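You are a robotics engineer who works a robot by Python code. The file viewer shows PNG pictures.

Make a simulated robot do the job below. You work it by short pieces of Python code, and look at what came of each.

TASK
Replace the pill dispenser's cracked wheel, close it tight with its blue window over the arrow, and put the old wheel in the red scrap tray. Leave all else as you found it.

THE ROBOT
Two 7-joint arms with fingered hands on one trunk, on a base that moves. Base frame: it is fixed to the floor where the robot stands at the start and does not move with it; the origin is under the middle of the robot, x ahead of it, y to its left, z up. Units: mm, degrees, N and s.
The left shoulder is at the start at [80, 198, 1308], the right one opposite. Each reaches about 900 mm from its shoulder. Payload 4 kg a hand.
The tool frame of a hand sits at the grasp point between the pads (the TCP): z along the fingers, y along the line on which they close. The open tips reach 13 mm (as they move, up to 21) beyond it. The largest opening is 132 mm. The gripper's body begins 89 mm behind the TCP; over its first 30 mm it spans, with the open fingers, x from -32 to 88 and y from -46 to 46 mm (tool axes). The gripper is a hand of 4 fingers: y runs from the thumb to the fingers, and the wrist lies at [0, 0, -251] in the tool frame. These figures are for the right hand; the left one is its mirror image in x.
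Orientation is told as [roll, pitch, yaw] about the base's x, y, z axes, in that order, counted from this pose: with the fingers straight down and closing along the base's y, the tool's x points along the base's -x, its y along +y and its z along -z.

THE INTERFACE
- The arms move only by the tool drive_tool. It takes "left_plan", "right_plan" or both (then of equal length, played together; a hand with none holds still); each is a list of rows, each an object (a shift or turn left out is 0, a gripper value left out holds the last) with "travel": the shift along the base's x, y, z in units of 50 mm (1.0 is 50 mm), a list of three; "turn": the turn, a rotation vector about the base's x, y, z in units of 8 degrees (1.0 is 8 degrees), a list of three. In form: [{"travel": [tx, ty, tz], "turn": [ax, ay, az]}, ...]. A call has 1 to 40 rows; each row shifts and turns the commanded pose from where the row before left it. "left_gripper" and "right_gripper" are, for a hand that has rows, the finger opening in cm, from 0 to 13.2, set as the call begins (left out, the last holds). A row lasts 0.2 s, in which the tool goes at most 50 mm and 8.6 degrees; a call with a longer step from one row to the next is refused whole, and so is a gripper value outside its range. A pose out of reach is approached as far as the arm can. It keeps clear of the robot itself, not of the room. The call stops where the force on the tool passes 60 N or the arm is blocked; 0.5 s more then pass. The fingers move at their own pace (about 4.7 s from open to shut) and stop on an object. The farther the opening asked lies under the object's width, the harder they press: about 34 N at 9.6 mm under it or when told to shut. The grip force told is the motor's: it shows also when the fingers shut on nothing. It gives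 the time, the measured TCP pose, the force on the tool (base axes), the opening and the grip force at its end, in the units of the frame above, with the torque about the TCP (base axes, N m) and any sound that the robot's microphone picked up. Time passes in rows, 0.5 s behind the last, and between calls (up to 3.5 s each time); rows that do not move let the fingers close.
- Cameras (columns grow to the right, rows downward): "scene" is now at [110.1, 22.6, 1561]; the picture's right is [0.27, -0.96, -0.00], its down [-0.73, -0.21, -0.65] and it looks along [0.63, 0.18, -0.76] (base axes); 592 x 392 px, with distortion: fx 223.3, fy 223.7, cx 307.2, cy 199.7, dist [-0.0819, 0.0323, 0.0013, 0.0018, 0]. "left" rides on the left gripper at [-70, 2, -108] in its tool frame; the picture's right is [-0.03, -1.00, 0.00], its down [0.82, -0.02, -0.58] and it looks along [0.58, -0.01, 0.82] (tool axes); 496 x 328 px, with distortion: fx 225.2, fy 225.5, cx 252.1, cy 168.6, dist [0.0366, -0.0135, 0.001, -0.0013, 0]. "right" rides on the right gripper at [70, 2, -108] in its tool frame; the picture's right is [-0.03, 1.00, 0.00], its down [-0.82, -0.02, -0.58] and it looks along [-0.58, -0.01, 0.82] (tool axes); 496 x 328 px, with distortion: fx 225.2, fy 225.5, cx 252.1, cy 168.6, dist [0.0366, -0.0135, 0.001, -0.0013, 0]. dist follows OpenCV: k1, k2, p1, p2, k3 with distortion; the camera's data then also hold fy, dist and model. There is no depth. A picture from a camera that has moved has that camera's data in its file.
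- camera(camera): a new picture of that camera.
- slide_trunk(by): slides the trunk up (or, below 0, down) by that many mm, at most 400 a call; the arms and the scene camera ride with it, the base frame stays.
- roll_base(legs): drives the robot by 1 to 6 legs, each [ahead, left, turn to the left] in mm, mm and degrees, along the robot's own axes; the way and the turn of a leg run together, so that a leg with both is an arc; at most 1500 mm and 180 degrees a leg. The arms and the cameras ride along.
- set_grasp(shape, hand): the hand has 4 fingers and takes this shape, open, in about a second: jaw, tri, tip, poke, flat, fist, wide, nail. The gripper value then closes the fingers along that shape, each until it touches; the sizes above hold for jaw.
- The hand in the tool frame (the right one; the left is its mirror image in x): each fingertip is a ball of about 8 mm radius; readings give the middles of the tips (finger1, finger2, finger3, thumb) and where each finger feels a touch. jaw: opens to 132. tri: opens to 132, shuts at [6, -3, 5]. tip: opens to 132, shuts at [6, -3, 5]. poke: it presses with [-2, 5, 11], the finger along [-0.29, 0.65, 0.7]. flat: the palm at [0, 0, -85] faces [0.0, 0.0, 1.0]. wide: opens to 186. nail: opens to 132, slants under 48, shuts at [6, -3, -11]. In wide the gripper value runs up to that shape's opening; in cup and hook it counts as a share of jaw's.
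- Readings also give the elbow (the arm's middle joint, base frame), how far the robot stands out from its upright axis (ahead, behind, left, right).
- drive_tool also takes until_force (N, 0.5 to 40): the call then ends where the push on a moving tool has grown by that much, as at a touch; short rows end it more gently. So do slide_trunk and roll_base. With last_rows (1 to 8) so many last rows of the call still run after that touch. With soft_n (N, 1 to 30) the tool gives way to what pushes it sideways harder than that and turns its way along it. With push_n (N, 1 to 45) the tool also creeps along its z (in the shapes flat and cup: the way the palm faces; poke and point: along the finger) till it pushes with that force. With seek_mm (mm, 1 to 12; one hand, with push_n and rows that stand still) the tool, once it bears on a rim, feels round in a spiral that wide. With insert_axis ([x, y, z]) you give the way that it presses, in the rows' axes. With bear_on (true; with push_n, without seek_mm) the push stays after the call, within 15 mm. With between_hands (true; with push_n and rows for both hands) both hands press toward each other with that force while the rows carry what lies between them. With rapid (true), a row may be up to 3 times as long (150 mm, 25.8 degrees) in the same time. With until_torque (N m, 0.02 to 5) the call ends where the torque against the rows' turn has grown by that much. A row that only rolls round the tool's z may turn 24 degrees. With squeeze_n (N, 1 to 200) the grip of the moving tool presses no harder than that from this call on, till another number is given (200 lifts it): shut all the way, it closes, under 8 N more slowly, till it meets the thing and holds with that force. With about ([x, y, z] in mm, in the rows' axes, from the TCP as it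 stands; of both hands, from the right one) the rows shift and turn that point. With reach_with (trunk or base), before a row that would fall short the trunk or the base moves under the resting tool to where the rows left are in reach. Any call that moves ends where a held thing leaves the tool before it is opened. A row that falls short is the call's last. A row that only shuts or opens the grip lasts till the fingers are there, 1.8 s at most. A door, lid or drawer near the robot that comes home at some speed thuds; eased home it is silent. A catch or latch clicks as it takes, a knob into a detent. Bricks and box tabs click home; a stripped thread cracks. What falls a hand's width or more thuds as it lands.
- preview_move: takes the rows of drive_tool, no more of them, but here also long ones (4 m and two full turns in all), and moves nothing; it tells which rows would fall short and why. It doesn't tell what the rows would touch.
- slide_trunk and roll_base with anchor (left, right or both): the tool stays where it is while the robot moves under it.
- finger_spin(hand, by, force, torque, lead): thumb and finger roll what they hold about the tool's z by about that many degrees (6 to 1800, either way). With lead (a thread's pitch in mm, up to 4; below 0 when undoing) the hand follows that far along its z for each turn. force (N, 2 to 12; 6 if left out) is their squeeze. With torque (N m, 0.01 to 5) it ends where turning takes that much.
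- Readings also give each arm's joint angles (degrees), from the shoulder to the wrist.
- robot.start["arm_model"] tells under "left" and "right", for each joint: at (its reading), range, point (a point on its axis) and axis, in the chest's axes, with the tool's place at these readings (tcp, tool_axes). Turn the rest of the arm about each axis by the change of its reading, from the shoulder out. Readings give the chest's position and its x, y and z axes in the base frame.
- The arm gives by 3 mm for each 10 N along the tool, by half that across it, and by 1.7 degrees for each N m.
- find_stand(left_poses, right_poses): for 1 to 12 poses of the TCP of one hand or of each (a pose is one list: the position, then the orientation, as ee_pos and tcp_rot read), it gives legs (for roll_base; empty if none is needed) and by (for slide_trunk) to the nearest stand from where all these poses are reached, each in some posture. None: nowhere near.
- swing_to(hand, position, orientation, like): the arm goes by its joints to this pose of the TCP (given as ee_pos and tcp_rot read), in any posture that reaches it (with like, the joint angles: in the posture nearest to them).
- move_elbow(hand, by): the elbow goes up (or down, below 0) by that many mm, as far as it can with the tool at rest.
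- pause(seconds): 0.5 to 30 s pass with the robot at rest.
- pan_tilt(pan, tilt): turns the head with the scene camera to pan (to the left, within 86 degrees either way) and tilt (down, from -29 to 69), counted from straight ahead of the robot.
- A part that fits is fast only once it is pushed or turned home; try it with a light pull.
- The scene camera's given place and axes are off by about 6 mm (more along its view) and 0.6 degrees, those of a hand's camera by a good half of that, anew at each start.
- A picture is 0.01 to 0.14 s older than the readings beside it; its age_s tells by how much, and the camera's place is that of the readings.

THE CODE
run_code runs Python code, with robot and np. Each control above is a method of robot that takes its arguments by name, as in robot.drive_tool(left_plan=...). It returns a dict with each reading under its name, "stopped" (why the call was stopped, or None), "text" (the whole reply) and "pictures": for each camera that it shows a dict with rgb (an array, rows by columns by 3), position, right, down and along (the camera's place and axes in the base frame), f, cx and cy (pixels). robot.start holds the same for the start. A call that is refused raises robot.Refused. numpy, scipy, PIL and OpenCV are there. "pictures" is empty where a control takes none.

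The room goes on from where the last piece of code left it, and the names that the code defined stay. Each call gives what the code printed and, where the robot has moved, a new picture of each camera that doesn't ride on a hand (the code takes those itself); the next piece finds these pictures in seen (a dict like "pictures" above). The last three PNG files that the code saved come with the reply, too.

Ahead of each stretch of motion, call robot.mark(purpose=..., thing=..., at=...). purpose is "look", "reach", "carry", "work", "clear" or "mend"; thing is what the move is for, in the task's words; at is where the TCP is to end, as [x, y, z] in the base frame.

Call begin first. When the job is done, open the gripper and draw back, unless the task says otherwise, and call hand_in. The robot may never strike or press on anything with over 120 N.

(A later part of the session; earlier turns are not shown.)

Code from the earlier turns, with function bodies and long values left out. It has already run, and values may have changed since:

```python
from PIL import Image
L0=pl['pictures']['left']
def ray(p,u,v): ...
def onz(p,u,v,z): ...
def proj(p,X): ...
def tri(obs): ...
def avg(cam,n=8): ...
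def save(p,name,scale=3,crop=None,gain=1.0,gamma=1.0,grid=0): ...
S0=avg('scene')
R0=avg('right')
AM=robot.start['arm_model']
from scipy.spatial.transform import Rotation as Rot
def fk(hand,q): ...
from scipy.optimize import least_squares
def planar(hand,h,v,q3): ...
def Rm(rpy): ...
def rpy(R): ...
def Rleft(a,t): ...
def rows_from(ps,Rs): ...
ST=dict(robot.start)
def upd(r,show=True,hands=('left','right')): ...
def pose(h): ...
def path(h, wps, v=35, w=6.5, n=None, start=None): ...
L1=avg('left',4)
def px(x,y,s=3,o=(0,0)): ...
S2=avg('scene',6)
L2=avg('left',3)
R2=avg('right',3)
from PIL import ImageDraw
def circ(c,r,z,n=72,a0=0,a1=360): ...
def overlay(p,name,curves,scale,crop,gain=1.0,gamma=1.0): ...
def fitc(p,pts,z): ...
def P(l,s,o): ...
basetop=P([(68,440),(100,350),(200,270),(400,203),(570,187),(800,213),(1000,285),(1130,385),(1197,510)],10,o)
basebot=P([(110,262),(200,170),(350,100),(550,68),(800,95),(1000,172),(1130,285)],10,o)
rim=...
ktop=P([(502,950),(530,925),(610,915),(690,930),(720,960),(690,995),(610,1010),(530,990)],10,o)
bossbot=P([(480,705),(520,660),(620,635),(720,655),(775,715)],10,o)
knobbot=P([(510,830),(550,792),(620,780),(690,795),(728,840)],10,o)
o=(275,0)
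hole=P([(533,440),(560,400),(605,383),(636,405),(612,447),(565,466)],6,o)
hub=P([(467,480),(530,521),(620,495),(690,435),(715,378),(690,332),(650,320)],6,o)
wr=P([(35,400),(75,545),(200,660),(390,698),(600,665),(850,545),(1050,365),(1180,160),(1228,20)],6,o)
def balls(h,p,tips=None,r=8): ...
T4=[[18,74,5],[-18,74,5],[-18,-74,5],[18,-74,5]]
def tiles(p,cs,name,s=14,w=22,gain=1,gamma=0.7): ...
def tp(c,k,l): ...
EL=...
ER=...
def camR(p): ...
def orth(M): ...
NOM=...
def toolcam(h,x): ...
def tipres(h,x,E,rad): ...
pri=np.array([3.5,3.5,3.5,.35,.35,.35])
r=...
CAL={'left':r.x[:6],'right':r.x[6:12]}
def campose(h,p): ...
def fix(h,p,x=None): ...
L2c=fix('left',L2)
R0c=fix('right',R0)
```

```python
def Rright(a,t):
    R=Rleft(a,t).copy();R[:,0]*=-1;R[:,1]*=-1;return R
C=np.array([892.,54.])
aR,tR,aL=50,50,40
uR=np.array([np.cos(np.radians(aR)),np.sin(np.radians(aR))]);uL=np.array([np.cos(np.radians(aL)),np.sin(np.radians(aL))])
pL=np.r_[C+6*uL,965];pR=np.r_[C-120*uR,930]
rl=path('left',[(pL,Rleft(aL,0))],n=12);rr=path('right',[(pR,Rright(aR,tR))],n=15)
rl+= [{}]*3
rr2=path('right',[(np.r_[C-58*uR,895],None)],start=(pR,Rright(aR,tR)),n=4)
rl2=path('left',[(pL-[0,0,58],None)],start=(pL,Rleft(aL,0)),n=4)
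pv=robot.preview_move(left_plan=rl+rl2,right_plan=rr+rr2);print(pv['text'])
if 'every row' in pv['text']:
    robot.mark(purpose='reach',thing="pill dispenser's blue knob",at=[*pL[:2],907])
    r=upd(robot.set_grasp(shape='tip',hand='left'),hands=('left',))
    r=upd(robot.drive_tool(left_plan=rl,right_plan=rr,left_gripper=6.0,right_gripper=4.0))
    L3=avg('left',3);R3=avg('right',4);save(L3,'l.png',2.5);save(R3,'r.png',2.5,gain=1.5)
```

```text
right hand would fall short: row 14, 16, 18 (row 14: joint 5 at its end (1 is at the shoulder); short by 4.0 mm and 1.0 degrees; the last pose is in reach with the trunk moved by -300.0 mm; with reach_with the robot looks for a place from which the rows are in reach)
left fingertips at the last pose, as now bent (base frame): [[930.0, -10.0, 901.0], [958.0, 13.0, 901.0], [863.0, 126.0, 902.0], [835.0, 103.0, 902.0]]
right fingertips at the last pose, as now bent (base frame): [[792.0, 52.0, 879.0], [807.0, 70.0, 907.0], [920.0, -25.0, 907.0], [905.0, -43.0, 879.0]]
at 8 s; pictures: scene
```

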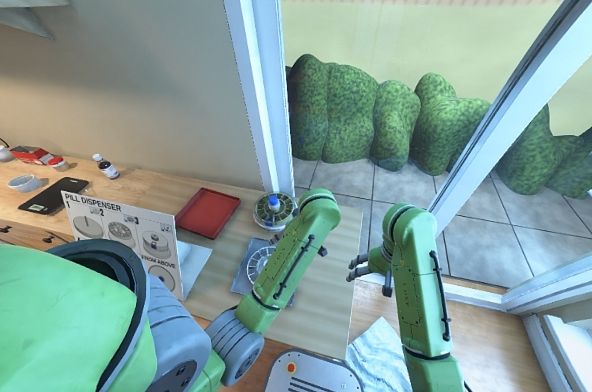

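```python
def U(a): return np.array([np.cos(np.radians(a)),np.sin(np.radians(a))])
for a in (25,35,45,60,70,85):
  for t in (40,50):
    pR=np.r_[C-120*U(a),930]
    rr=path('right',[(pR,Rright(a,t))],n=18);rr2=path('right',[(np.r_[C-58*U(a),890],None)],start=(pR,Rright(a,t)),n=4)
    print(a,t,robot.preview_move(right_plan=rr+rr2)['text'].split('\n')[0][:170])
def ik(h,p,R,q0,q3=None):
    ch=np.array(ST['chest position']);ca=np.array(ST['chest axes'])
    pt=ca@(np.array(p)-ch);Rt=ca@R
    rg=np.array(AM[h]['range'],float)
    def f(q):
        P_,t,T=fk(h,q);return np.r_[t-pt,200*(T.T-Rt).ravel(),0.01*(q[2]-(q0[2] if q3 is None else q3))]
    lo=rg[:,0].copy();hi=rg[:,1].copy();lo[4:]=-300;hi[4:]=300
    r=least_squares(f,np.clip(q0,lo+.1,hi-.1),bounds=(lo,hi));return r.x,r.cost
for a in (25,35,45,60,70,85):
    print(a,ik('right',np.r_[C-58*U(a),890],Rright(a,45),ST['right_joint angles'],50))
```

```text
25 40 right hand would fall short: row 6, 7, 8, 9, 10, 11, 12, 13, 14, 15, 16, 17, 18, 19, 20, 21, 22 (row 6: the arm would meet the other arm; short by 15.0 mm and 2.0 degrees
25 50 right hand would fall short: row 7, 8, 9, 10, 11, 12, 13, 14, 15, 16, 17, 18, 19, 20, 21, 22 (row 7: the arm would meet the other arm; short by 22.0 mm and 3.0 degrees; t
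35 40 right hand would fall short: row 7, 8, 9, 10, 11, 12, 13, 14, 15, 16, 17, 18, 19, 20, 21, 22 (row 7: the arm would meet the other arm; short by 22.0 mm and 3.0 degrees; t
35 50 right hand would fall short: row 7, 8, 9, 10, 11, 12, 13, 14, 15, 16, 17, 18, 19, 20, 21, 22 (row 7: the arm would meet the other arm; short by 7.0 mm and 1.0 degrees; th
45 40 right hand would fall short: row 7, 8, 9, 10, 11, 12, 13, 14, 15, 16, 17, 18, 19, 20, 21, 22 (row 7: the arm would meet the other arm; short by 9.0 mm and 2.0 degrees; th
45 50 right hand would fall short: row 8, 9, 10, 11, 12, 13, 14, 15, 16, 17, 18, 19, 20, 21, 22 (row 8: the arm would meet the other arm; short by 5.0 mm and 1.0 degrees; the l
60 40 right hand would fall short: row 8, 9, 10, 11, 12, 13, 14, 15, 16, 17, 18, 19, 20, 21, 22 (row 8: the arm would meet the other arm; short by 4.0 mm and 1.0 degrees; the l
60 50 right hand would fall short: row 11, 12, 13, 14, 15, 16, 17, 18, 19, 20, 21, 22 (row 11: the arm would meet the other arm; short by 11.0 mm and 2.0 degrees; the last pose
70 40 right hand would fall short: row 16, 17, 18, 19, 20, 22 (row 16: joint 5 at its end (1 is at the shoulder); short by 19.0 mm and 4.0 degrees; the last pose is in reach wi
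70 50 right hand would fall short: row 14, 15, 16, 17, 18, 19, 20, 21 (row 14: joint 5 at its end (1 is at the shoulder); short by 19.0 mm and 5.0 degrees; the last pose is in 
85 40 right hand would fall short: row 14, 15, 16, 17, 18, 19, 20, 21 (row 14: joint 5 at its end (1 is at the shoulder); short by 7.0 mm and 2.0 degrees; another posture of th
85 50 right hand would fall short: row 12, 13, 14, 15, 16, 17, 18, 19, 20, 21, 22 (row 12: joint 5 at its end (1 is at the shoulder); short by 7.0 mm and 2.0 degrees; another p
25 (array([-52.2,  14.3,  50. ,  25.9, 139.2,  60. , 110. ]), np.float64(2.6910870801502307e-06))
35 (array([-47.8,  10. ,  50. ,  32.9, 152.5,  57.7,  91.8]), np.float64(2.6814523359505248e-06))
45 (array([-43.1,   8.9,  50. ,  34.8, 166.4,  56.9,  72.6]), np.float64(2.666945493968119e-06))
60 (array([-36.2,  12.8,  50. ,  28.4, 185.5,  59.3,  43. ]), np.float64(2.6363122314327047e-06))
70 (array([-32.3,  20.1,  50. ,  16. , 196.2,  61.5,  23.6]), np.float64(2.6110608938085753e-06))
85 (array([-28. ,  43.2,  31.4,   2. , 206.3,  67.2,  -3.7]), np.float64(0.017230577815044508))
at 8 s; pictures: scene
```

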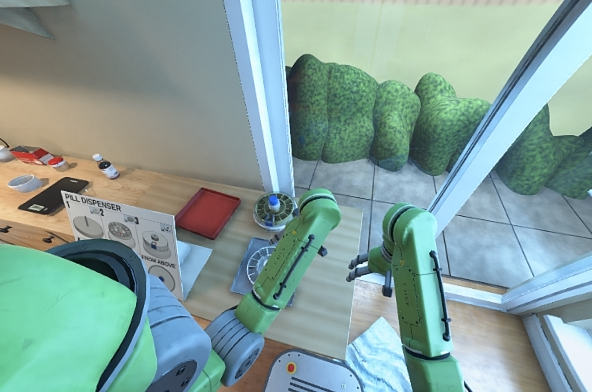

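```python
aR,tR,aL=38,45,35
pL=np.r_[C+6*U(aL),965];pR=np.r_[C-110*U(aR+8),930]
rl=path('left',[(pL,Rleft(aL,0))],n=10);rr=path('right',[(pR,Rright(aR,tR))],n=16)
rl+= [{'travel':[0,0,0]}]*6
rr2=path('right',[(np.r_[C-58*U(aR),892],None)],start=(pR,Rright(aR,tR)),n=4)
rl2=path('left',[(pL-[0,0,58],None)],start=(pL,Rleft(aL,0)),n=4)
pv=robot.preview_move(left_plan=rl+rl2,right_plan=rr+rr2);print(pv['text'])
if 'every row' in pv['text']:
    robot.mark(purpose='reach',thing="pill dispenser's blue knob",at=[float(pL[0]),float(pL[1]),907])
    r=upd(robot.set_grasp(shape='tip',hand='left'),hands=('left',))
    r=upd(robot.drive_tool(left_plan=rl,right_plan=rr,left_gripper=6.0,right_gripper=4.0))
    L3=avg('left',3);R3=avg('right',4);save(L3,'l.png',2.5);save(R3,'r.png',2.5,gain=1.5)
```

```text
every row is in reach
left fingertips at the last pose, as now bent (base frame): [[925.0, -14.0, 901.0], [954.0, 7.0, 901.0], [869.0, 128.0, 902.0], [840.0, 107.0, 902.0]]
right fingertips at the last pose, as now bent (base frame): [[793.0, 71.0, 876.0], [813.0, 87.0, 901.0], [904.0, -30.0, 902.0], [884.0, -46.0, 876.0]]
clock: 8.8
left_ee_pos: [733.2, -91.2, 965.7]
left_tcp_rot: [0.4, 24.9, -127.7]
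left_force: [-0.9, -0.4, -0.2]
left_wrist_torque: [0.0, -0.03, 0.03]
left_width: 131.7
left_gripper_force: 0.0
left_shape: tip
left_fingertips: [[-17.5, 73.1, 5.9], [18.0, 74.1, 4.6], [17.5, -73.5, 4.7], [-18.1, -74.3, 5.2]]
left_joint angles: [-21.5, -35.1, 77.8, 77.7, 31.1, -143.5, 29.0]
left_elbow: [404.1, -74.7, 1070.5]
trunk travel left (down, up): [-717.0, 123.0]
robot x, y, heading: [286.2, -258.8, 0.5]
chest position: [285.4, -253.8, 1306.7]
--
clock: 13.1
left_ee_pos: [895.8, 57.2, 963.7]
left_tcp_rot: [0.0, -0.1, -144.7]
left_force: [-0.4, 0.2, 0.2]
left_wrist_torque: [-0.01, -0.01, 0.03]
left_width: 59.0
left_gripper_force: 0.1
left_shape: tip
left_fingertips: [[-18.0, 37.3, 6.2], [18.8, 38.3, 6.7], [18.3, -37.7, 5.9], [-18.2, -38.0, 6.2]]
left_joint angles: [11.7, 25.0, 52.7, 31.6, 54.3, -140.5, -12.4]
left_elbow: [600.5, -5.3, 1152.5]
right_ee_pos: [813.6, -25.6, 930.4]
right_tcp_rot: [-0.4, -44.8, 38.1]
right_force: [0.0, 0.0, 0.0]
right_wrist_torque: [0.03, 0.0, 0.01]
right_width: 39.4
right_gripper_force: 0.0
right_shape: jaw
right_fingertips: [[18.1, 26.9, 4.6], [-18.3, 26.4, 5.0], [-17.8, -26.6, 5.1], [17.2, -27.7, 5.2]]
right_joint angles: [-45.7, 2.8, 37.6, 71.2, 151.1, 79.4, 75.5]
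right_elbow: [465.6, -347.9, 1033.1]
left joints allow a turn about the tool's z of: [180.0, -190.0]
right joints allow a turn about the tool's z of: [90.0, -250.0]
trunk travel left (down, up): [-717.0, 123.0]
robot x, y, heading: [286.2, -258.8, 0.5]
chest position: [287.0, -252.4, 1301.3]
--
at 13 s; pictures: scene, l.png, r.png
```

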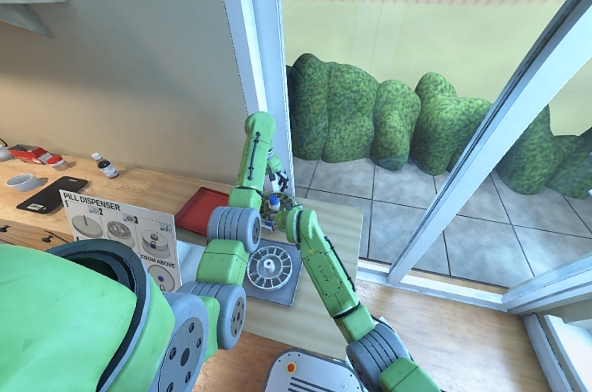

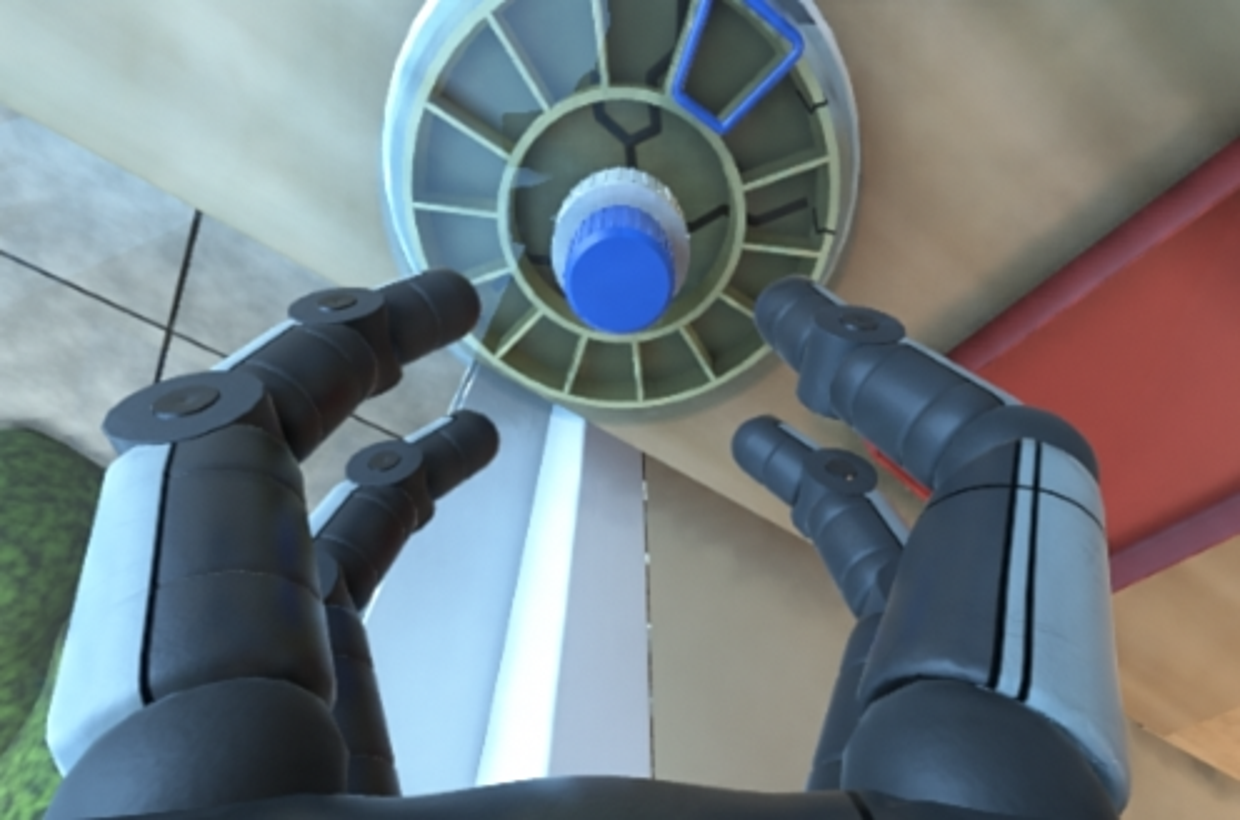

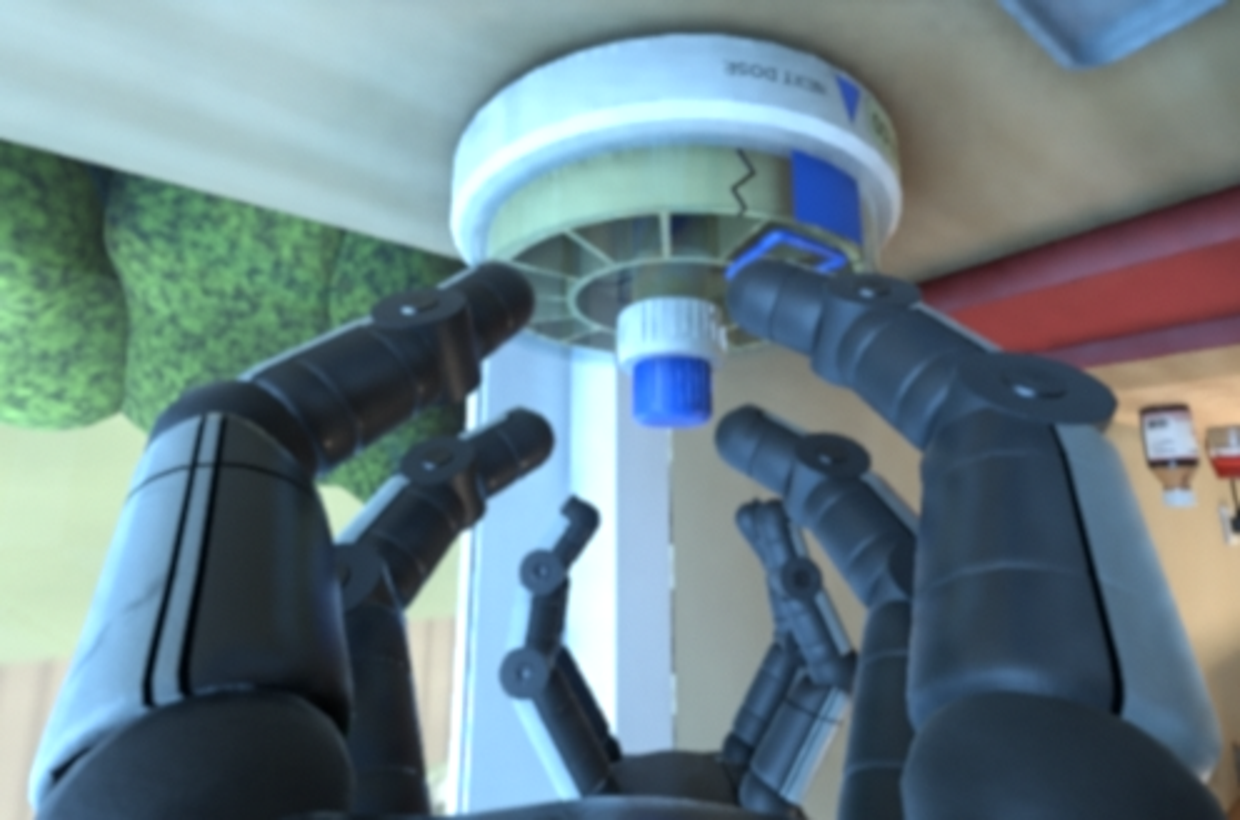

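```python
L3c=fix('left',L3);R3c=fix('right',R3)
print(campose('left',L3)[0],campose('right',R3)[0])
cur=[circ(C,17.7,914),circ(C,17.5,891),circ(C,23.2,891),circ(C,23.2,870),circ(C,76.2,862,120),circ(C,90.5,840,120),circ(C,90.5,818,120)]
overlay(L3c,'l.png',cur,6,(145,0,350,175))
overlay(R3c,'r.png',cur,6,(170,0,375,180),gain=1.4)
```

```text
[897.3  56.9 963.6] [813.4 -27.  929.9]
at 13 s; pictures: l.png, r.png
```

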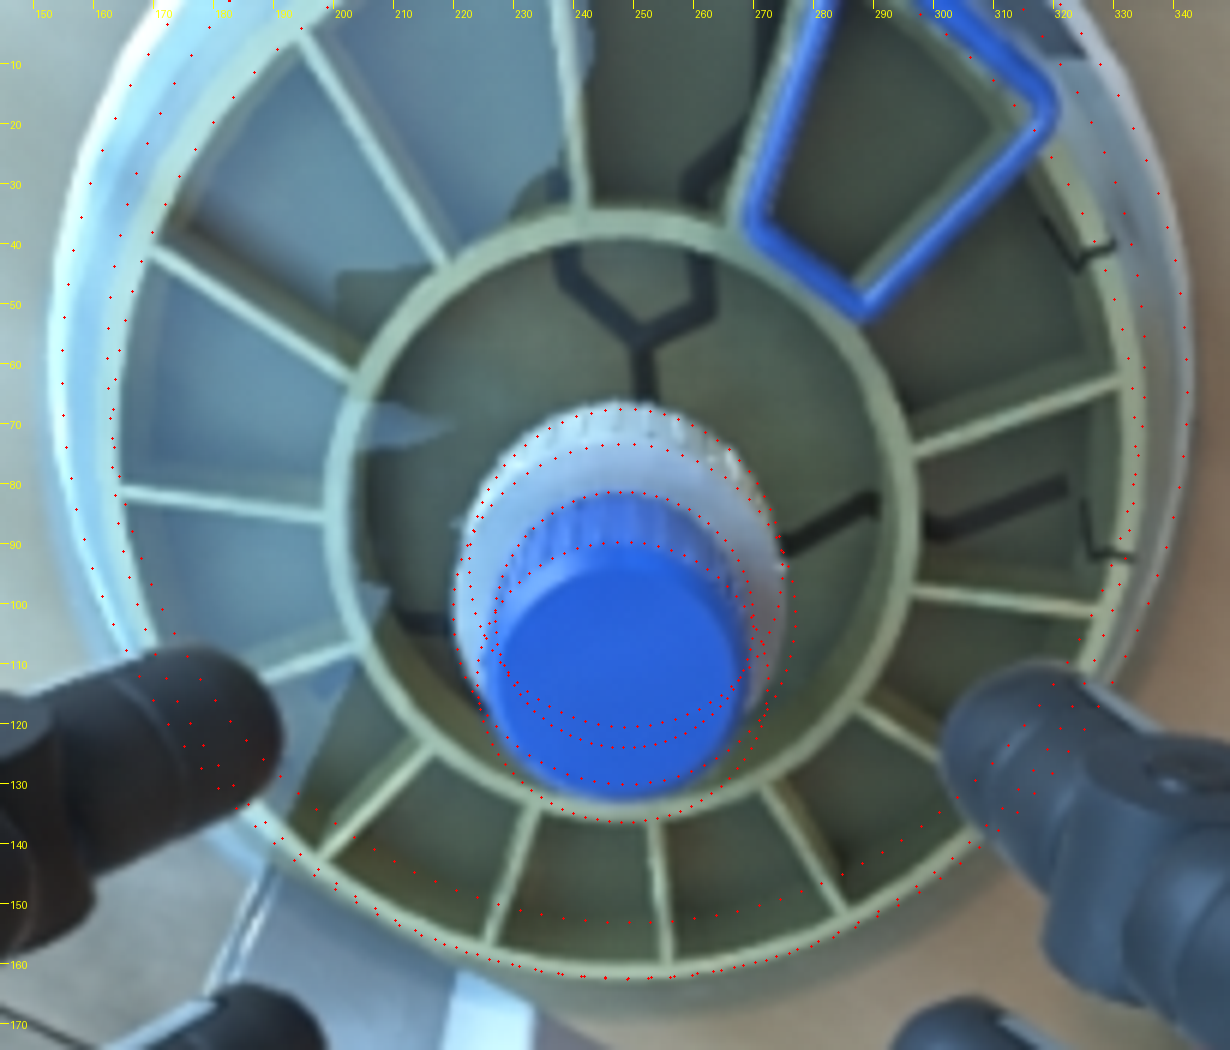

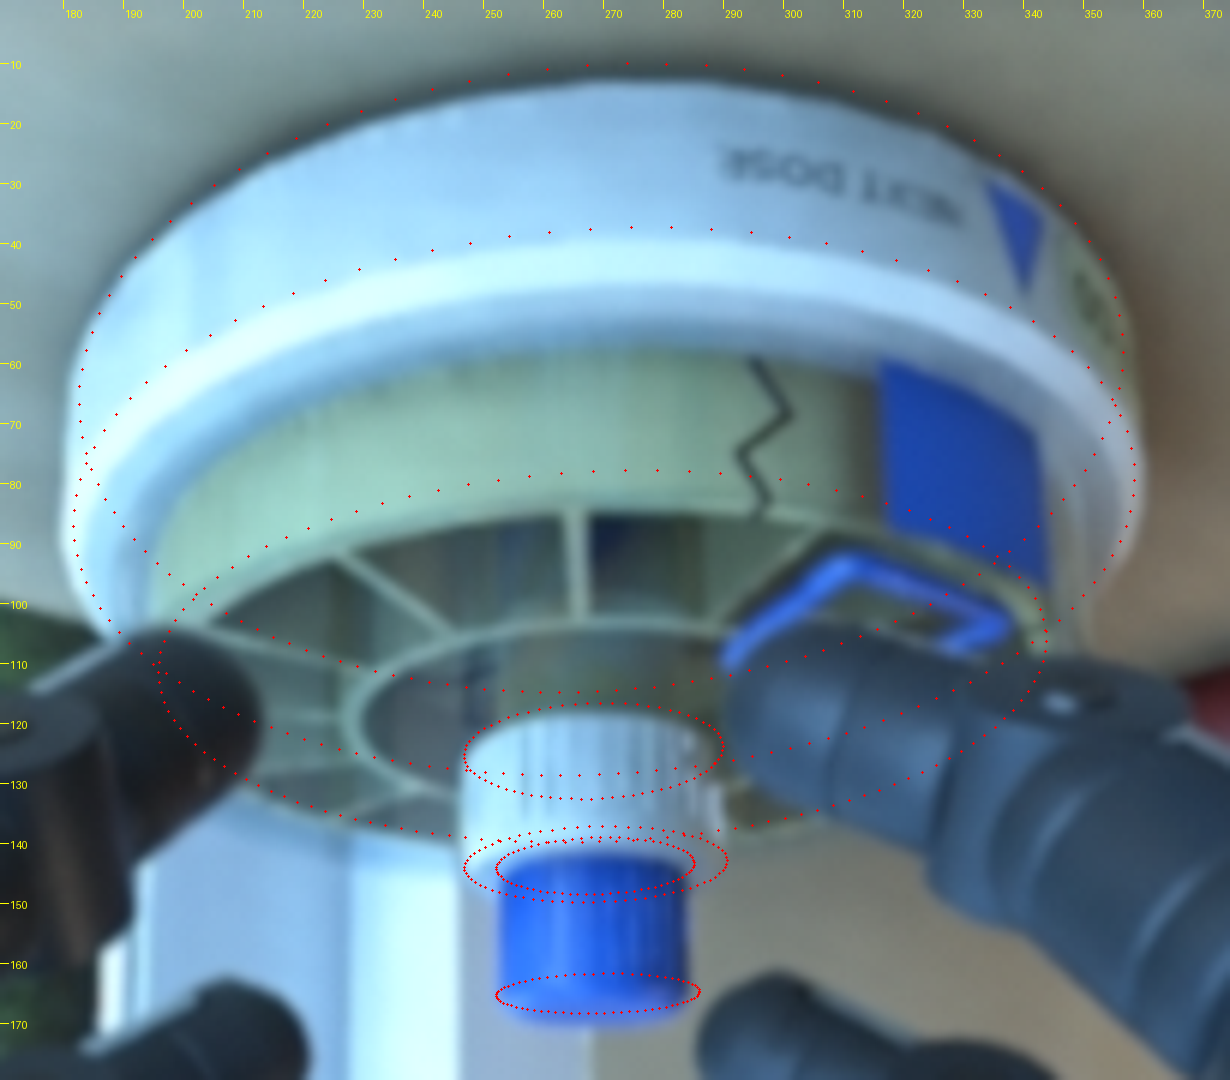

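```python
oL=(145,0);oR=(170,0)
OBS=[('L2','basebot',basebot),('L2','basetop',basetop),('L2','rim',P([(137,590),(180,515),(300,447),(560,405),(800,430),(1112,640),(1060,750),(900,830),(780,852),(300,770),(180,690)],10,(162,110))),('L2','bossbot',bossbot[1:4]),('L2','knobbot',knobbot[1:4]),('L2','ktop',ktop[4:]+ktop[:1]),
('L3','basetop',P([(128,20),(75,150),(48,340),(65,500),(110,630),(1070,20),(1150,140),(1195,340),(1175,520),(1125,660)],6,oL)),
('L3','rim',P([(290,15),(170,150),(112,330),(103,500),(135,630),(320,865),(490,960),(620,980),(850,922),(965,835),(1110,640),(1143,480),(1125,280)],6,oL)),
('L3','bossbot',P([(620,401),(540,422),(700,422),(485,475),(755,475)],6,oL)),
('L3','bosstop',P([(452,600),(788,600),(462,680),(778,675)],6,oL)),
('L3','knobbot',P([(620,490),(550,512),(690,512),(515,552),(728,552)],6,oL)),
('L3','ktop',P([(620,803),(530,765),(710,765),(490,680),(750,680),(620,553)],6,oL)),
('R3','basebot',P([(640,80),(400,110),(250,170),(120,280),(850,103),(1000,175),(1100,270)],6,oR)),
('R3','basetop',P([(58,530),(1147,470),(640,236),(400,268),(200,350),(850,258),(1030,328),(95,620),(1115,570)],6,oR)),
('R3','rim',P([(620,500),(400,525),(800,512),(250,575),(440,845),(320,825),(760,845),(880,815)],6,oR)),
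('R3','bossbot',P([(590,712),(510,722),(670,718)],6,oR)),
('R3','bosstop',P([(458,870),(727,870)],6,oR)),
('R3','knobbot',P([(590,852),(530,860),(660,858),(499,885),(690,880)],6,oR)),
('R3','ktop',P([(590,1024),(500,1000),(689,998)],6,oR))]
V={'L2':('left',L2),'L3':('left',L3),'R3':('right',R3)}
names=['basebot','basetop','rim','bossbot','bosstop','knobbot','ktop']
zi=dict(basebot=0,basetop=1,rim=2,bossbot=3,bosstop=4,knobbot=4,ktop=5);ri=dict(basebot=0,basetop=0,rim=1,bossbot=2,bosstop=2,knobbot=3,ktop=4)
def cdist(p,c,r,z,pts):
    uv=proj(p,circ(c,r,z,361));out=[]
    for q in pts:
        i=np.argmin(((uv[:-1]-q)**2).sum(1));t=uv[i+1]-uv[i-1 if i else -2];t/=np.linalg.norm(t);w=np.array(q)-uv[i];out.append(t[0]*w[1]-t[1]*w[0])
    return np.array(out)
def cams(x):
    cal={'left':x[13:19],'right':x[19:25]};D={}
    for i,(k,(h,p)) in enumerate(V.items()):
        q=fix(h,p,cal[h]);q['position']=q['position']+x[25+3*i:28+3*i];D[k]=q
    return D,cal
def res(x):
    D,cal=cams(x);out=[cdist(D[v],x[:2],x[8+ri[n]],x[2+zi[n]],pts)/0.5 for v,n,pts in OBS]
    return np.r_[np.concatenate(out),tipres('left',cal['left'],EL,8.05),tipres('right',cal['right'],ER,8.05),x[13:19]/pri,x[19:25]/pri,x[25:]/0.8]
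x0=np.r_[C,818,840,864,871,892,915,90.5,76,23,17,16.5,CAL['left'],CAL['right'],np.zeros(9)]
r=least_squares(res,x0,loss='soft_l1',diff_step=None);x=r.x
print('C',x[:2],'z',x[2:8],'r',x[8:13],x[13:25].round(2).tolist(),x[25:],np.std(r.fun))
D,cal=cams(x);CAL=cal;C=x[:2].copy()
def oncyl(p,u,v,c,r):
    o,d=ray(p,u,v);w=o[:2]-c;a=d[:2]@d[:2];b=w@d[:2];t=(-b-np.sqrt(b*b-a*(w@w-r*r)))/a;X=o+t*d
    return round(np.degrees(np.arctan2(X[1]-c[1],X[0]-c[0]))%360,1),round(X[2],1)
print('arrow',[oncyl(D['R3'],*px(a,b,6,oR),C,x[8]) for a,b in [(1025,298),(985,180),(1045,222)]])
for rr_ in (80,83,86): print('patch',rr_,[oncyl(D['R3'],*px(a,b,6,oR),C,rr_) for a,b in [(880,360),(886,525),(1037,432),(1050,590)]],[oncyl(D['L2'],*px(a,b,10,(162,110)),C,rr_) for a,b in [(968,343),(965,480),(1100,435),(1105,560)]])
for z in (870,873): print([(round(np.degrees(np.arctan2(*(onz(D['L3'],*px(a,b,6,oL),z)[:2]-C)[::-1]))%360,1),round(np.linalg.norm(onz(D['L3'],*px(a,b,6,oL),z)[:2]-C),1)) for a,b in [(752,228),(863,312),(1050,103)]])
```

```text
C [890.5  52.7] z [823.1 843.8 867.2 872.7 894.1 916.4] r [90.2 75.4 22.8 16.5 15.6] [1.07, -3.46, -0.07, 0.22, 0.12, 0.02, -5.49, -0.73, 2.31, 0.33, 0.11, -0.41] [ 0.1 -0.9  0.  -0.5 -0.1  0.1  0.4  1.2 -0.2] 1.0119788134338996
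arrow [(np.float64(183.0), np.float64(839.9)), (np.float64(187.0), np.float64(826.1)), (np.float64(179.1), np.float64(826.2))]
patch 80 [(np.float64(193.2), np.float64(847.2)), (np.float64(193.5), np.float64(869.9)), (np.float64(167.7), np.float64(843.6)), (np.float64(167.4), np.float64(867.5))] [(np.float64(193.1), np.float64(846.3)), (np.float64(193.6), np.float64(869.5)), (np.float64(168.5), np.float64(843.5)), (np.float64(168.4), np.float64(865.5))]
patch 83 [(np.float64(194.9), np.float64(849.9)), (np.float64(195.3), np.float64(872.0)), (np.float64(173.5), np.float64(848.9)), (np.float64(173.3), np.float64(871.8))] [(np.float64(195.0), np.float64(849.2)), (np.float64(195.4), np.float64(872.0)), (np.float64(173.7), np.float64(848.8)), (np.float64(173.7), np.float64(870.2))]
patch 86 [(np.float64(196.6), np.float64(852.5)), (np.float64(196.9), np.float64(874.1)), (np.float64(177.9), np.float64(853.1)), (np.float64(177.7), np.float64(875.2))] [(np.float64(196.6), np.float64(852.1)), (np.float64(197.0), np.float64(874.4)), (np.float64(177.7), np.float64(853.2)), (np.float64(177.7), np.float64(874.1))]
[(np.float64(194.7), np.float64(45.8)), (np.float64(172.2), np.float64(46.1)), (np.float64(172.9), np.float64(76.8))]
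[(np.float64(195.1), np.float64(46.0)), (np.float64(172.9), np.float64(46.1)), (np.float64(173.4), np.float64(76.4))]
at 13 s; pictures: none, as the robot has not moved
```

```python
def Rv(a): return Rleft(a,0)
def pad(a,b):
    n=max(len(a),len(b));z={'travel':[0,0,0]};return a+[z]*(n-len(a)),b+[z]*(n-len(b))
def fl(p): return [round(float(v),1) for v in p]
a0=-105
print(ik('left',np.r_[C,910],Rv(a0),ST['left_joint angles']))
rl=path('left',[(np.r_[C,945],Rv(-35)),(np.r_[C,910],Rv(a0))],w=7.8)
PR=C-84.5*U(38)-4*U(128)
rr=path('right',[(np.r_[PR-6*U(38),900],None),(np.r_[PR,877],Rright(38,45))],n=12)
rl,rr=pad(rl,rr)
pv=robot.preview_move(left_plan=rl,right_plan=rr);print(pv['text'])
if 'every row' in pv['text']:
    robot.mark(purpose='reach',thing="pill dispenser's blue knob",at=fl(np.r_[C,910]))
    r=upd(robot.drive_tool(left_plan=rl,right_plan=rr,left_gripper=4.2))
    L4=avg('left',3);R4=avg('right',4);save(L4,'l.png',2.5);save(R4,'r.png',2.5,gain=1.5)
```

```text
(array([  11.3,   20.9,   52.7,   29. ,   45.9, -128.4, -160.6]), np.float64(5.112198119816713e-06))
every row is in reach
left fingertips at the last pose, as now bent (base frame): [[860.0, 80.0, 905.0], [850.0, 45.0, 905.0], [924.0, 25.0, 905.0], [933.0, 60.0, 905.0]]
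right fingertips at the last pose, as now bent (base frame): [[804.0, 14.0, 861.0], [824.0, 29.0, 886.0], [857.0, -13.0, 886.0], [838.0, -30.0, 861.0]]
clock: 17.6
left_ee_pos: [893.1, 53.2, 910.7]
left_tcp_rot: [-0.4, 0.2, 74.8]
left_force: [0.8, -0.7, 0.0]
left_wrist_torque: [-0.01, -0.01, -0.02]
left_width: 41.4
left_gripper_force: 0.1
left_shape: tip
left_fingertips: [[-18.5, 29.2, 3.9], [17.8, 30.1, 4.5], [18.3, -29.2, 6.2], [-18.2, -29.4, 4.1]]
left_joint angles: [11.6, 28.9, 25.0, 57.4, 57.3, -143.9, -149.9]
left_elbow: [598.3, -8.3, 1087.4]
right_ee_pos: [828.6, -3.1, 876.6]
right_tcp_rot: [0.1, -45.3, 37.8]
right_force: [-0.6, 0.1, -1.6]
right_wrist_torque: [-0.02, -0.01, -0.01]
right_width: 39.4
right_gripper_force: 0.0
right_shape: jaw
right_fingertips: [[18.1, 26.9, 4.6], [-18.3, 26.4, 5.0], [-17.8, -26.6, 5.1], [17.2, -27.7, 5.2]]
right_joint angles: [-46.3, 9.3, 29.2, 63.3, 154.4, 66.8, 81.9]
right_elbow: [476.3, -338.4, 1027.7]
left joints allow a turn about the tool's z of: [20.0, -340.0]
right joints allow a turn about the tool's z of: [90.0, -260.0]
trunk travel left (down, up): [-717.0, 123.0]
robot x, y, heading: [286.2, -258.8, 0.5]
chest position: [287.0, -252.3, 1301.3]
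--
at 18 s; pictures: scene, l.png, r.png
```

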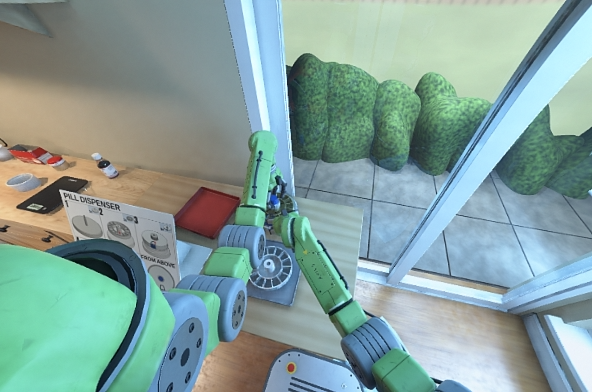

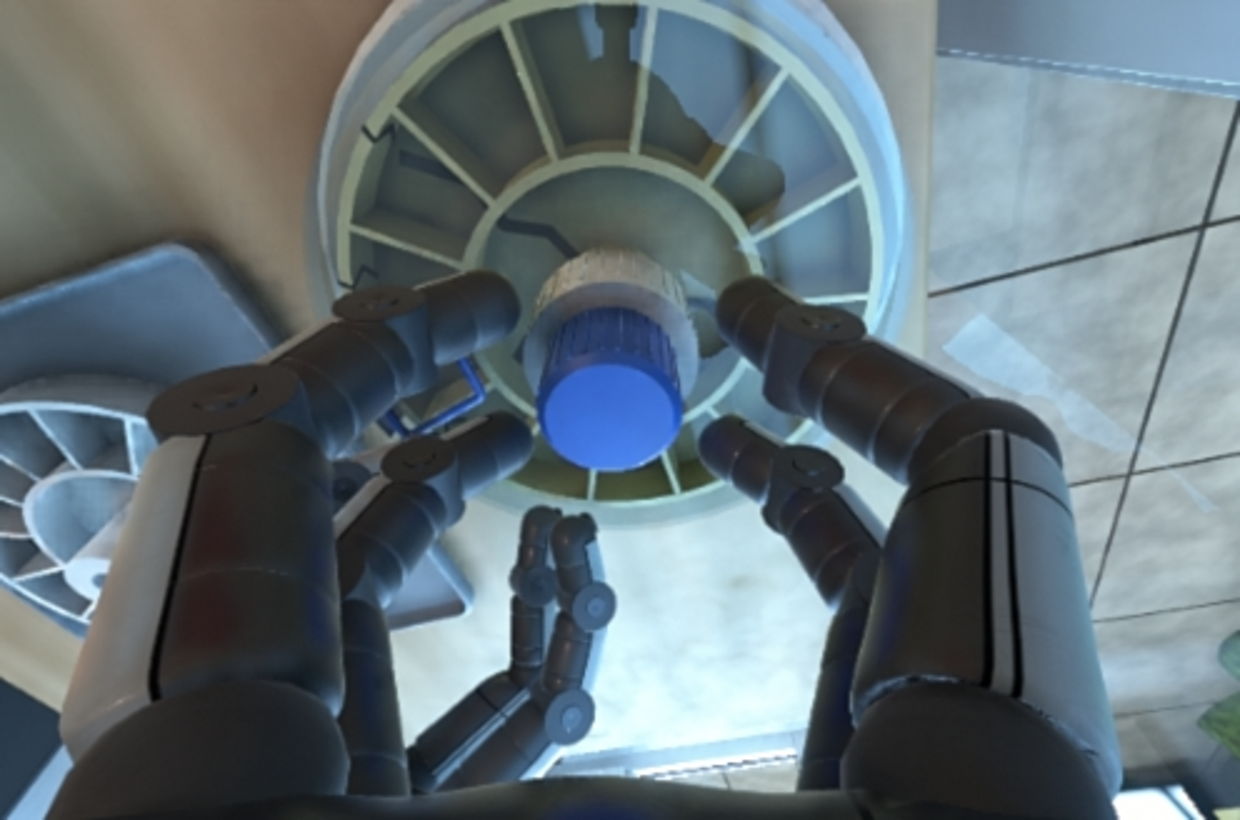

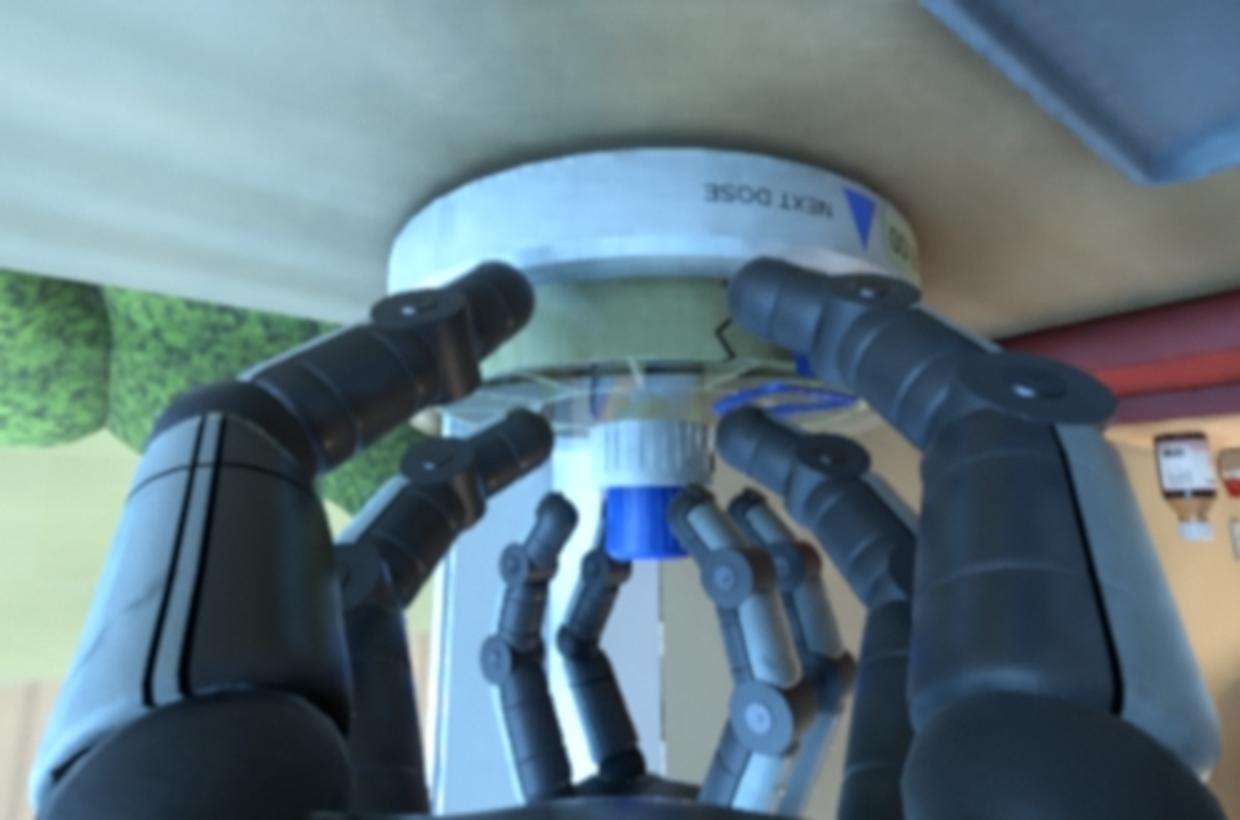

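```python
X0=x.copy()
L4c=fix('left',L4);R4c=fix('right',R4)
print(campose('left',L4)[0],campose('right',R4)[0])
def stack(C,x): return [circ(C,x[8+ri[n]],x[2+zi[n]],120 if x[8+ri[n]]>50 else 60) for n in names]
overlay(L4c,'l.png',stack(C,x),5,(115,0,375,215))
overlay(R4c,'r.png',stack(C,x),5,(145,50,385,235),gain=1.4)
```

```text
[891.8  54.  909. ] [826.9  -2.7 876.8]
at 18 s; pictures: l.png, r.png
```

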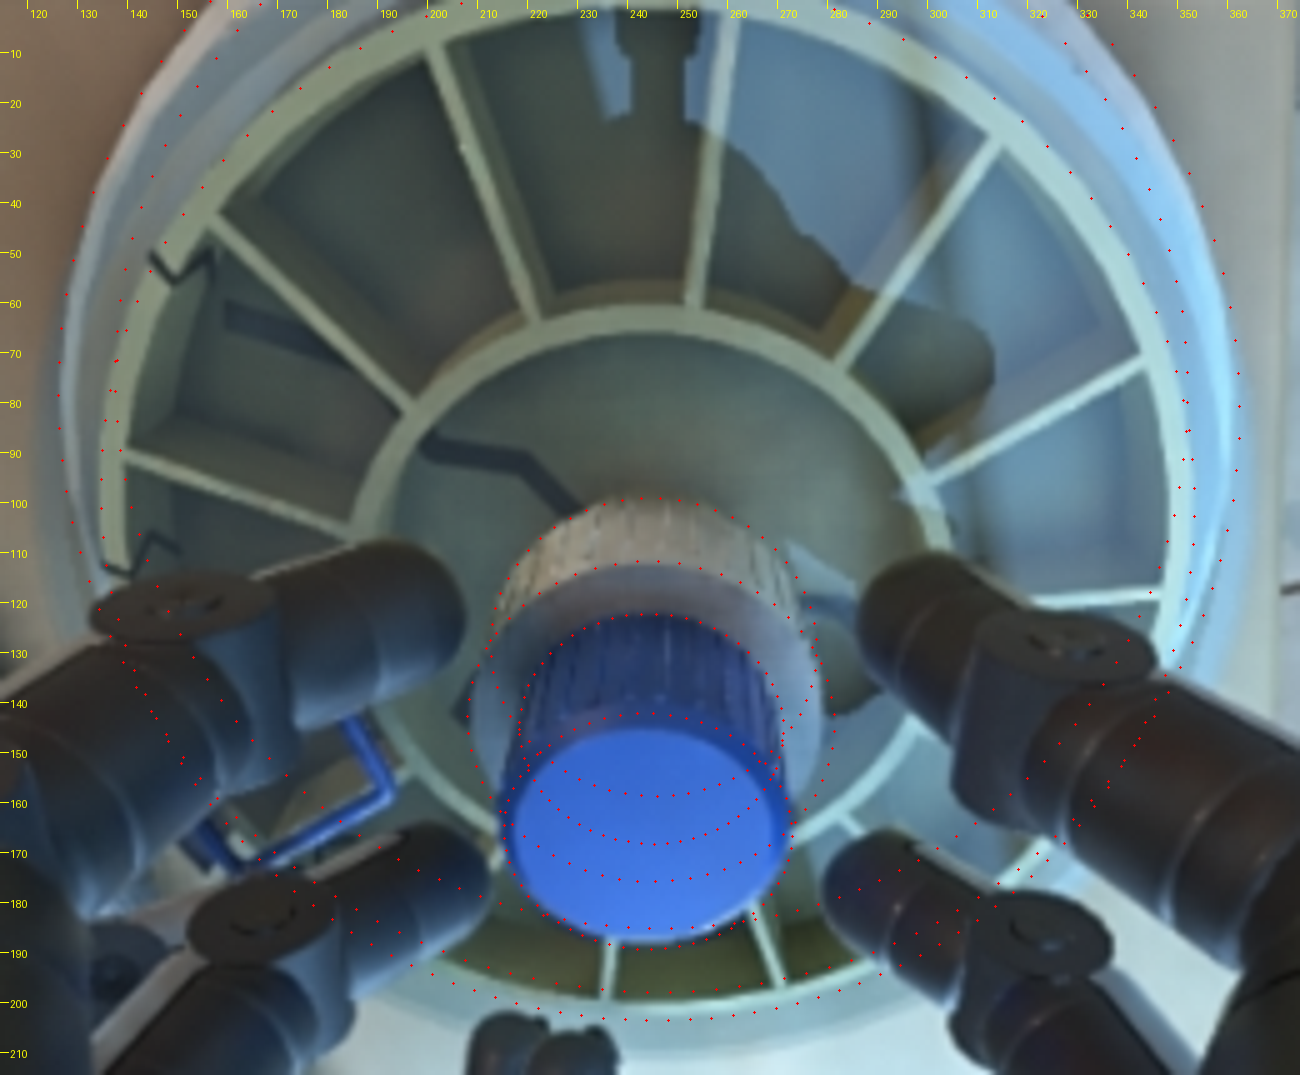

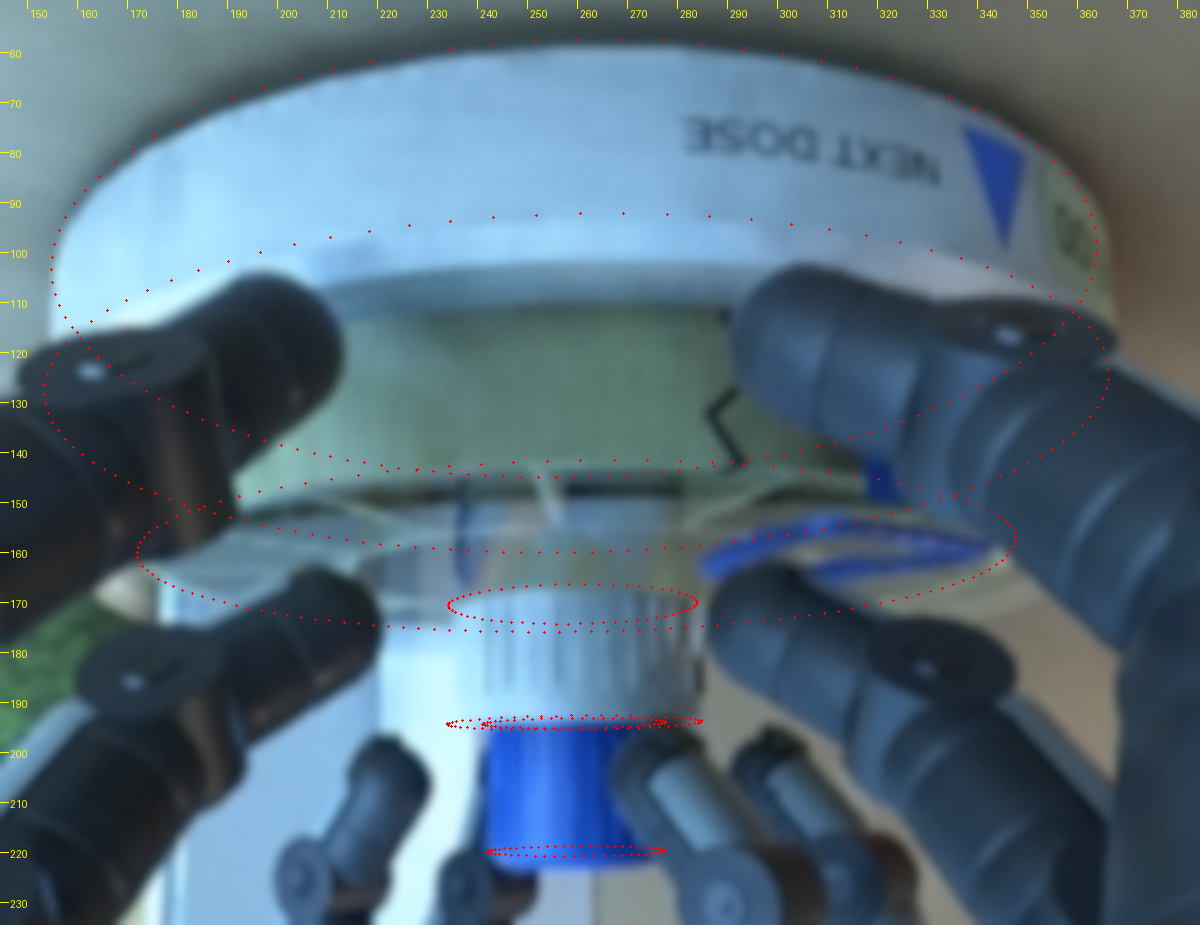

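```python
def T(*d): return {'travel':[float(v)/50 for v in d]}
Z=T(0,0,0)
robot.mark(purpose='work',thing='pill dispenser (steady it)',at=fl(np.r_[PR,871]))
try:
    r=robot.drive_tool(right_plan=[Z]*3,push_n=13,insert_axis=[0,0,-1],bear_on=True)
except robot.Refused as e:
    print('refused',e)
    r=robot.drive_tool(right_plan=[T(0,0,-2)]*7,until_force=10)
upd(r,hands=('right',))
R5=avg('right',4);save(R5,'r.png',2.5,gain=1.5)
```

```text
clock: 18.3
right_ee_pos: [829.2, -2.0, 874.2]
right_tcp_rot: [-0.1, -46.1, 37.8]
right_force: [0.4, -0.4, 11.3]
right_mean force: [0.44, -0.41, 4.59]
right_still pressing with: 13
right_wrist_torque: [0.08, -0.21, -0.02]
right_width: 39.8
right_gripper_force: 0.0
right_shape: jaw
right_fingertips: [[18.1, 26.9, 4.6], [-18.3, 26.4, 5.0], [-17.0, -27.8, 3.9], [17.2, -27.7, 5.2]]
right_touch: [-, [-13.6, 26.6, 13.9], [-14.8, -28.0, 14.1], -]
right_joint angles: [-46.4, 9.4, 28.3, 63.0, 154.6, 64.7, 83.0]
right_elbow: [472.0, -336.6, 1029.1]
right joints allow a turn about the tool's z of: [90.0, -260.0]
trunk travel left (down, up): [-717.0, 123.0]
robot x, y, heading: [286.2, -258.8, 0.5]
chest position: [284.8, -254.3, 1303.3]
--
at 18 s; pictures: scene, r.png
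```

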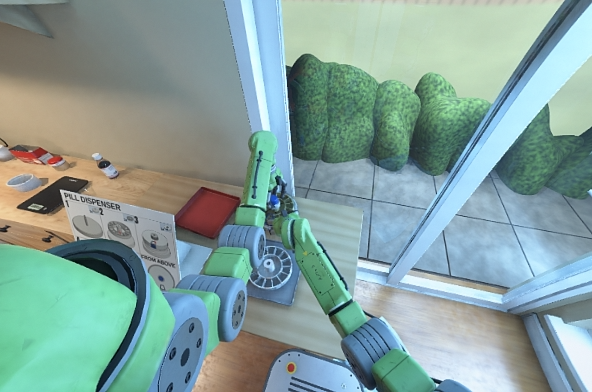

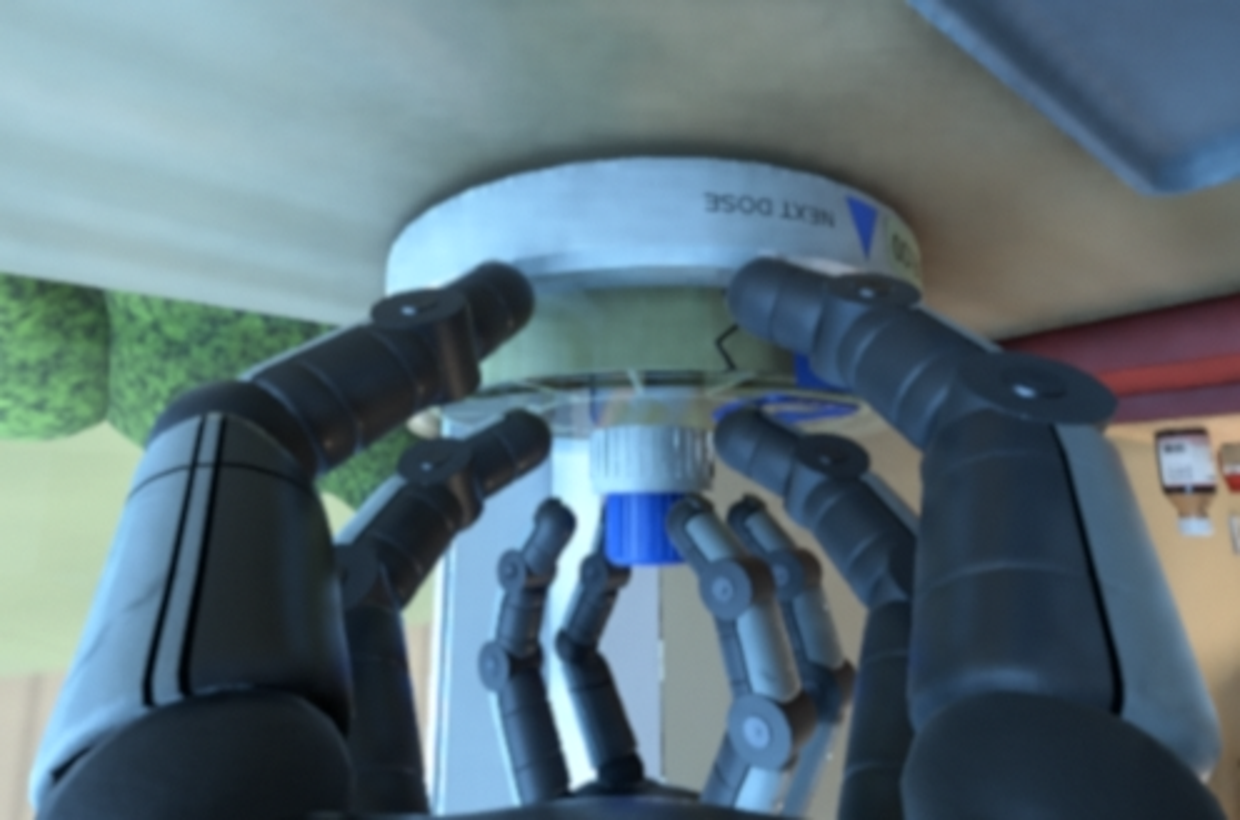

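```python
robot.mark(purpose='reach',thing="pill dispenser's blue knob",at=fl(np.r_[C,911]))
r=upd(robot.drive_tool(left_plan=[T(-1.5,-1.1,1.5),Z,Z,Z,Z,Z],left_gripper=0.8,squeeze_n=16))
L5=avg('left',2);R5=avg('right',3);print(campose('left',L5)[0])
def duo(Lp,Rp,name='d.png',lc=(130,60,370,240),rc=(140,60,380,240),s=3.5):
    save(Lp,'/tmp/a.bmp',s,lc,grid=20);save(Rp,'/tmp/b.bmp',s,rc,gain=1.5,grid=20)
    Image.fromarray(np.hstack([np.array(Image.open('/tmp/a.bmp')),np.array(Image.open('/tmp/b.bmp'))])).save(name)
duo(L5,R5)
```

```text
clock: 20.3
left_ee_pos: [888.9, 50.6, 911.3]
left_tcp_rot: [-0.3, 0.2, 74.9]
left_force: [-0.4, -1.3, 0.4]
left_mean force: [0.38, 0.51, 0.07]
left_wrist_torque: [-0.06, -0.02, 0.03]
left_width: 15.5
left_gripper_force: 11.5
left_shape: tip
left_fingertips: [[-17.8, 11.1, 3.0], [18.3, 8.4, 1.4], [18.0, -8.8, 3.7], [-19.4, -11.6, 2.4]]
left_touch: [[-14.8, 7.8, 3.0], [13.4, 6.7, 1.0], [14.2, -5.9, 2.1], [-14.0, -10.1, 3.5]]
left_joint angles: [11.5, 28.5, 25.4, 57.5, 57.6, -144.3, -149.5]
left_elbow: [597.8, -6.9, 1086.5]
right_ee_pos: [829.3, -2.1, 874.2]
right_tcp_rot: [0.2, -46.4, 37.7]
right_force: [-1.1, -3.0, 14.1]
right_mean force: [-2.33, -2.31, 13.59]
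right_still pressing with: 13
right_wrist_torque: [0.2, -0.2, 0.01]
right_width: 39.7
right_gripper_force: 0.0
right_shape: jaw
right_fingertips: [[18.1, 26.9, 4.6], [-18.3, 26.4, 5.0], [-17.0, -27.8, 3.9], [17.2, -27.7, 5.2]]
right_touch: [-, [-14.1, 26.8, 14.5], [-13.6, -26.8, 14.0], -]
right_joint angles: [-46.3, 9.2, 28.3, 63.3, 155.0, 64.2, 83.0]
right_elbow: [475.1, -337.9, 1024.7]
left joints allow a turn about the tool's z of: [20.0, -340.0]
trunk travel left (down, up): [-717.0, 123.0]
robot x, y, heading: [286.2, -258.8, 0.5]
chest position: [284.7, -254.2, 1303.1]
--
[890.3  52.4 910.6]
at 20 s; pictures: scene, d.png
```

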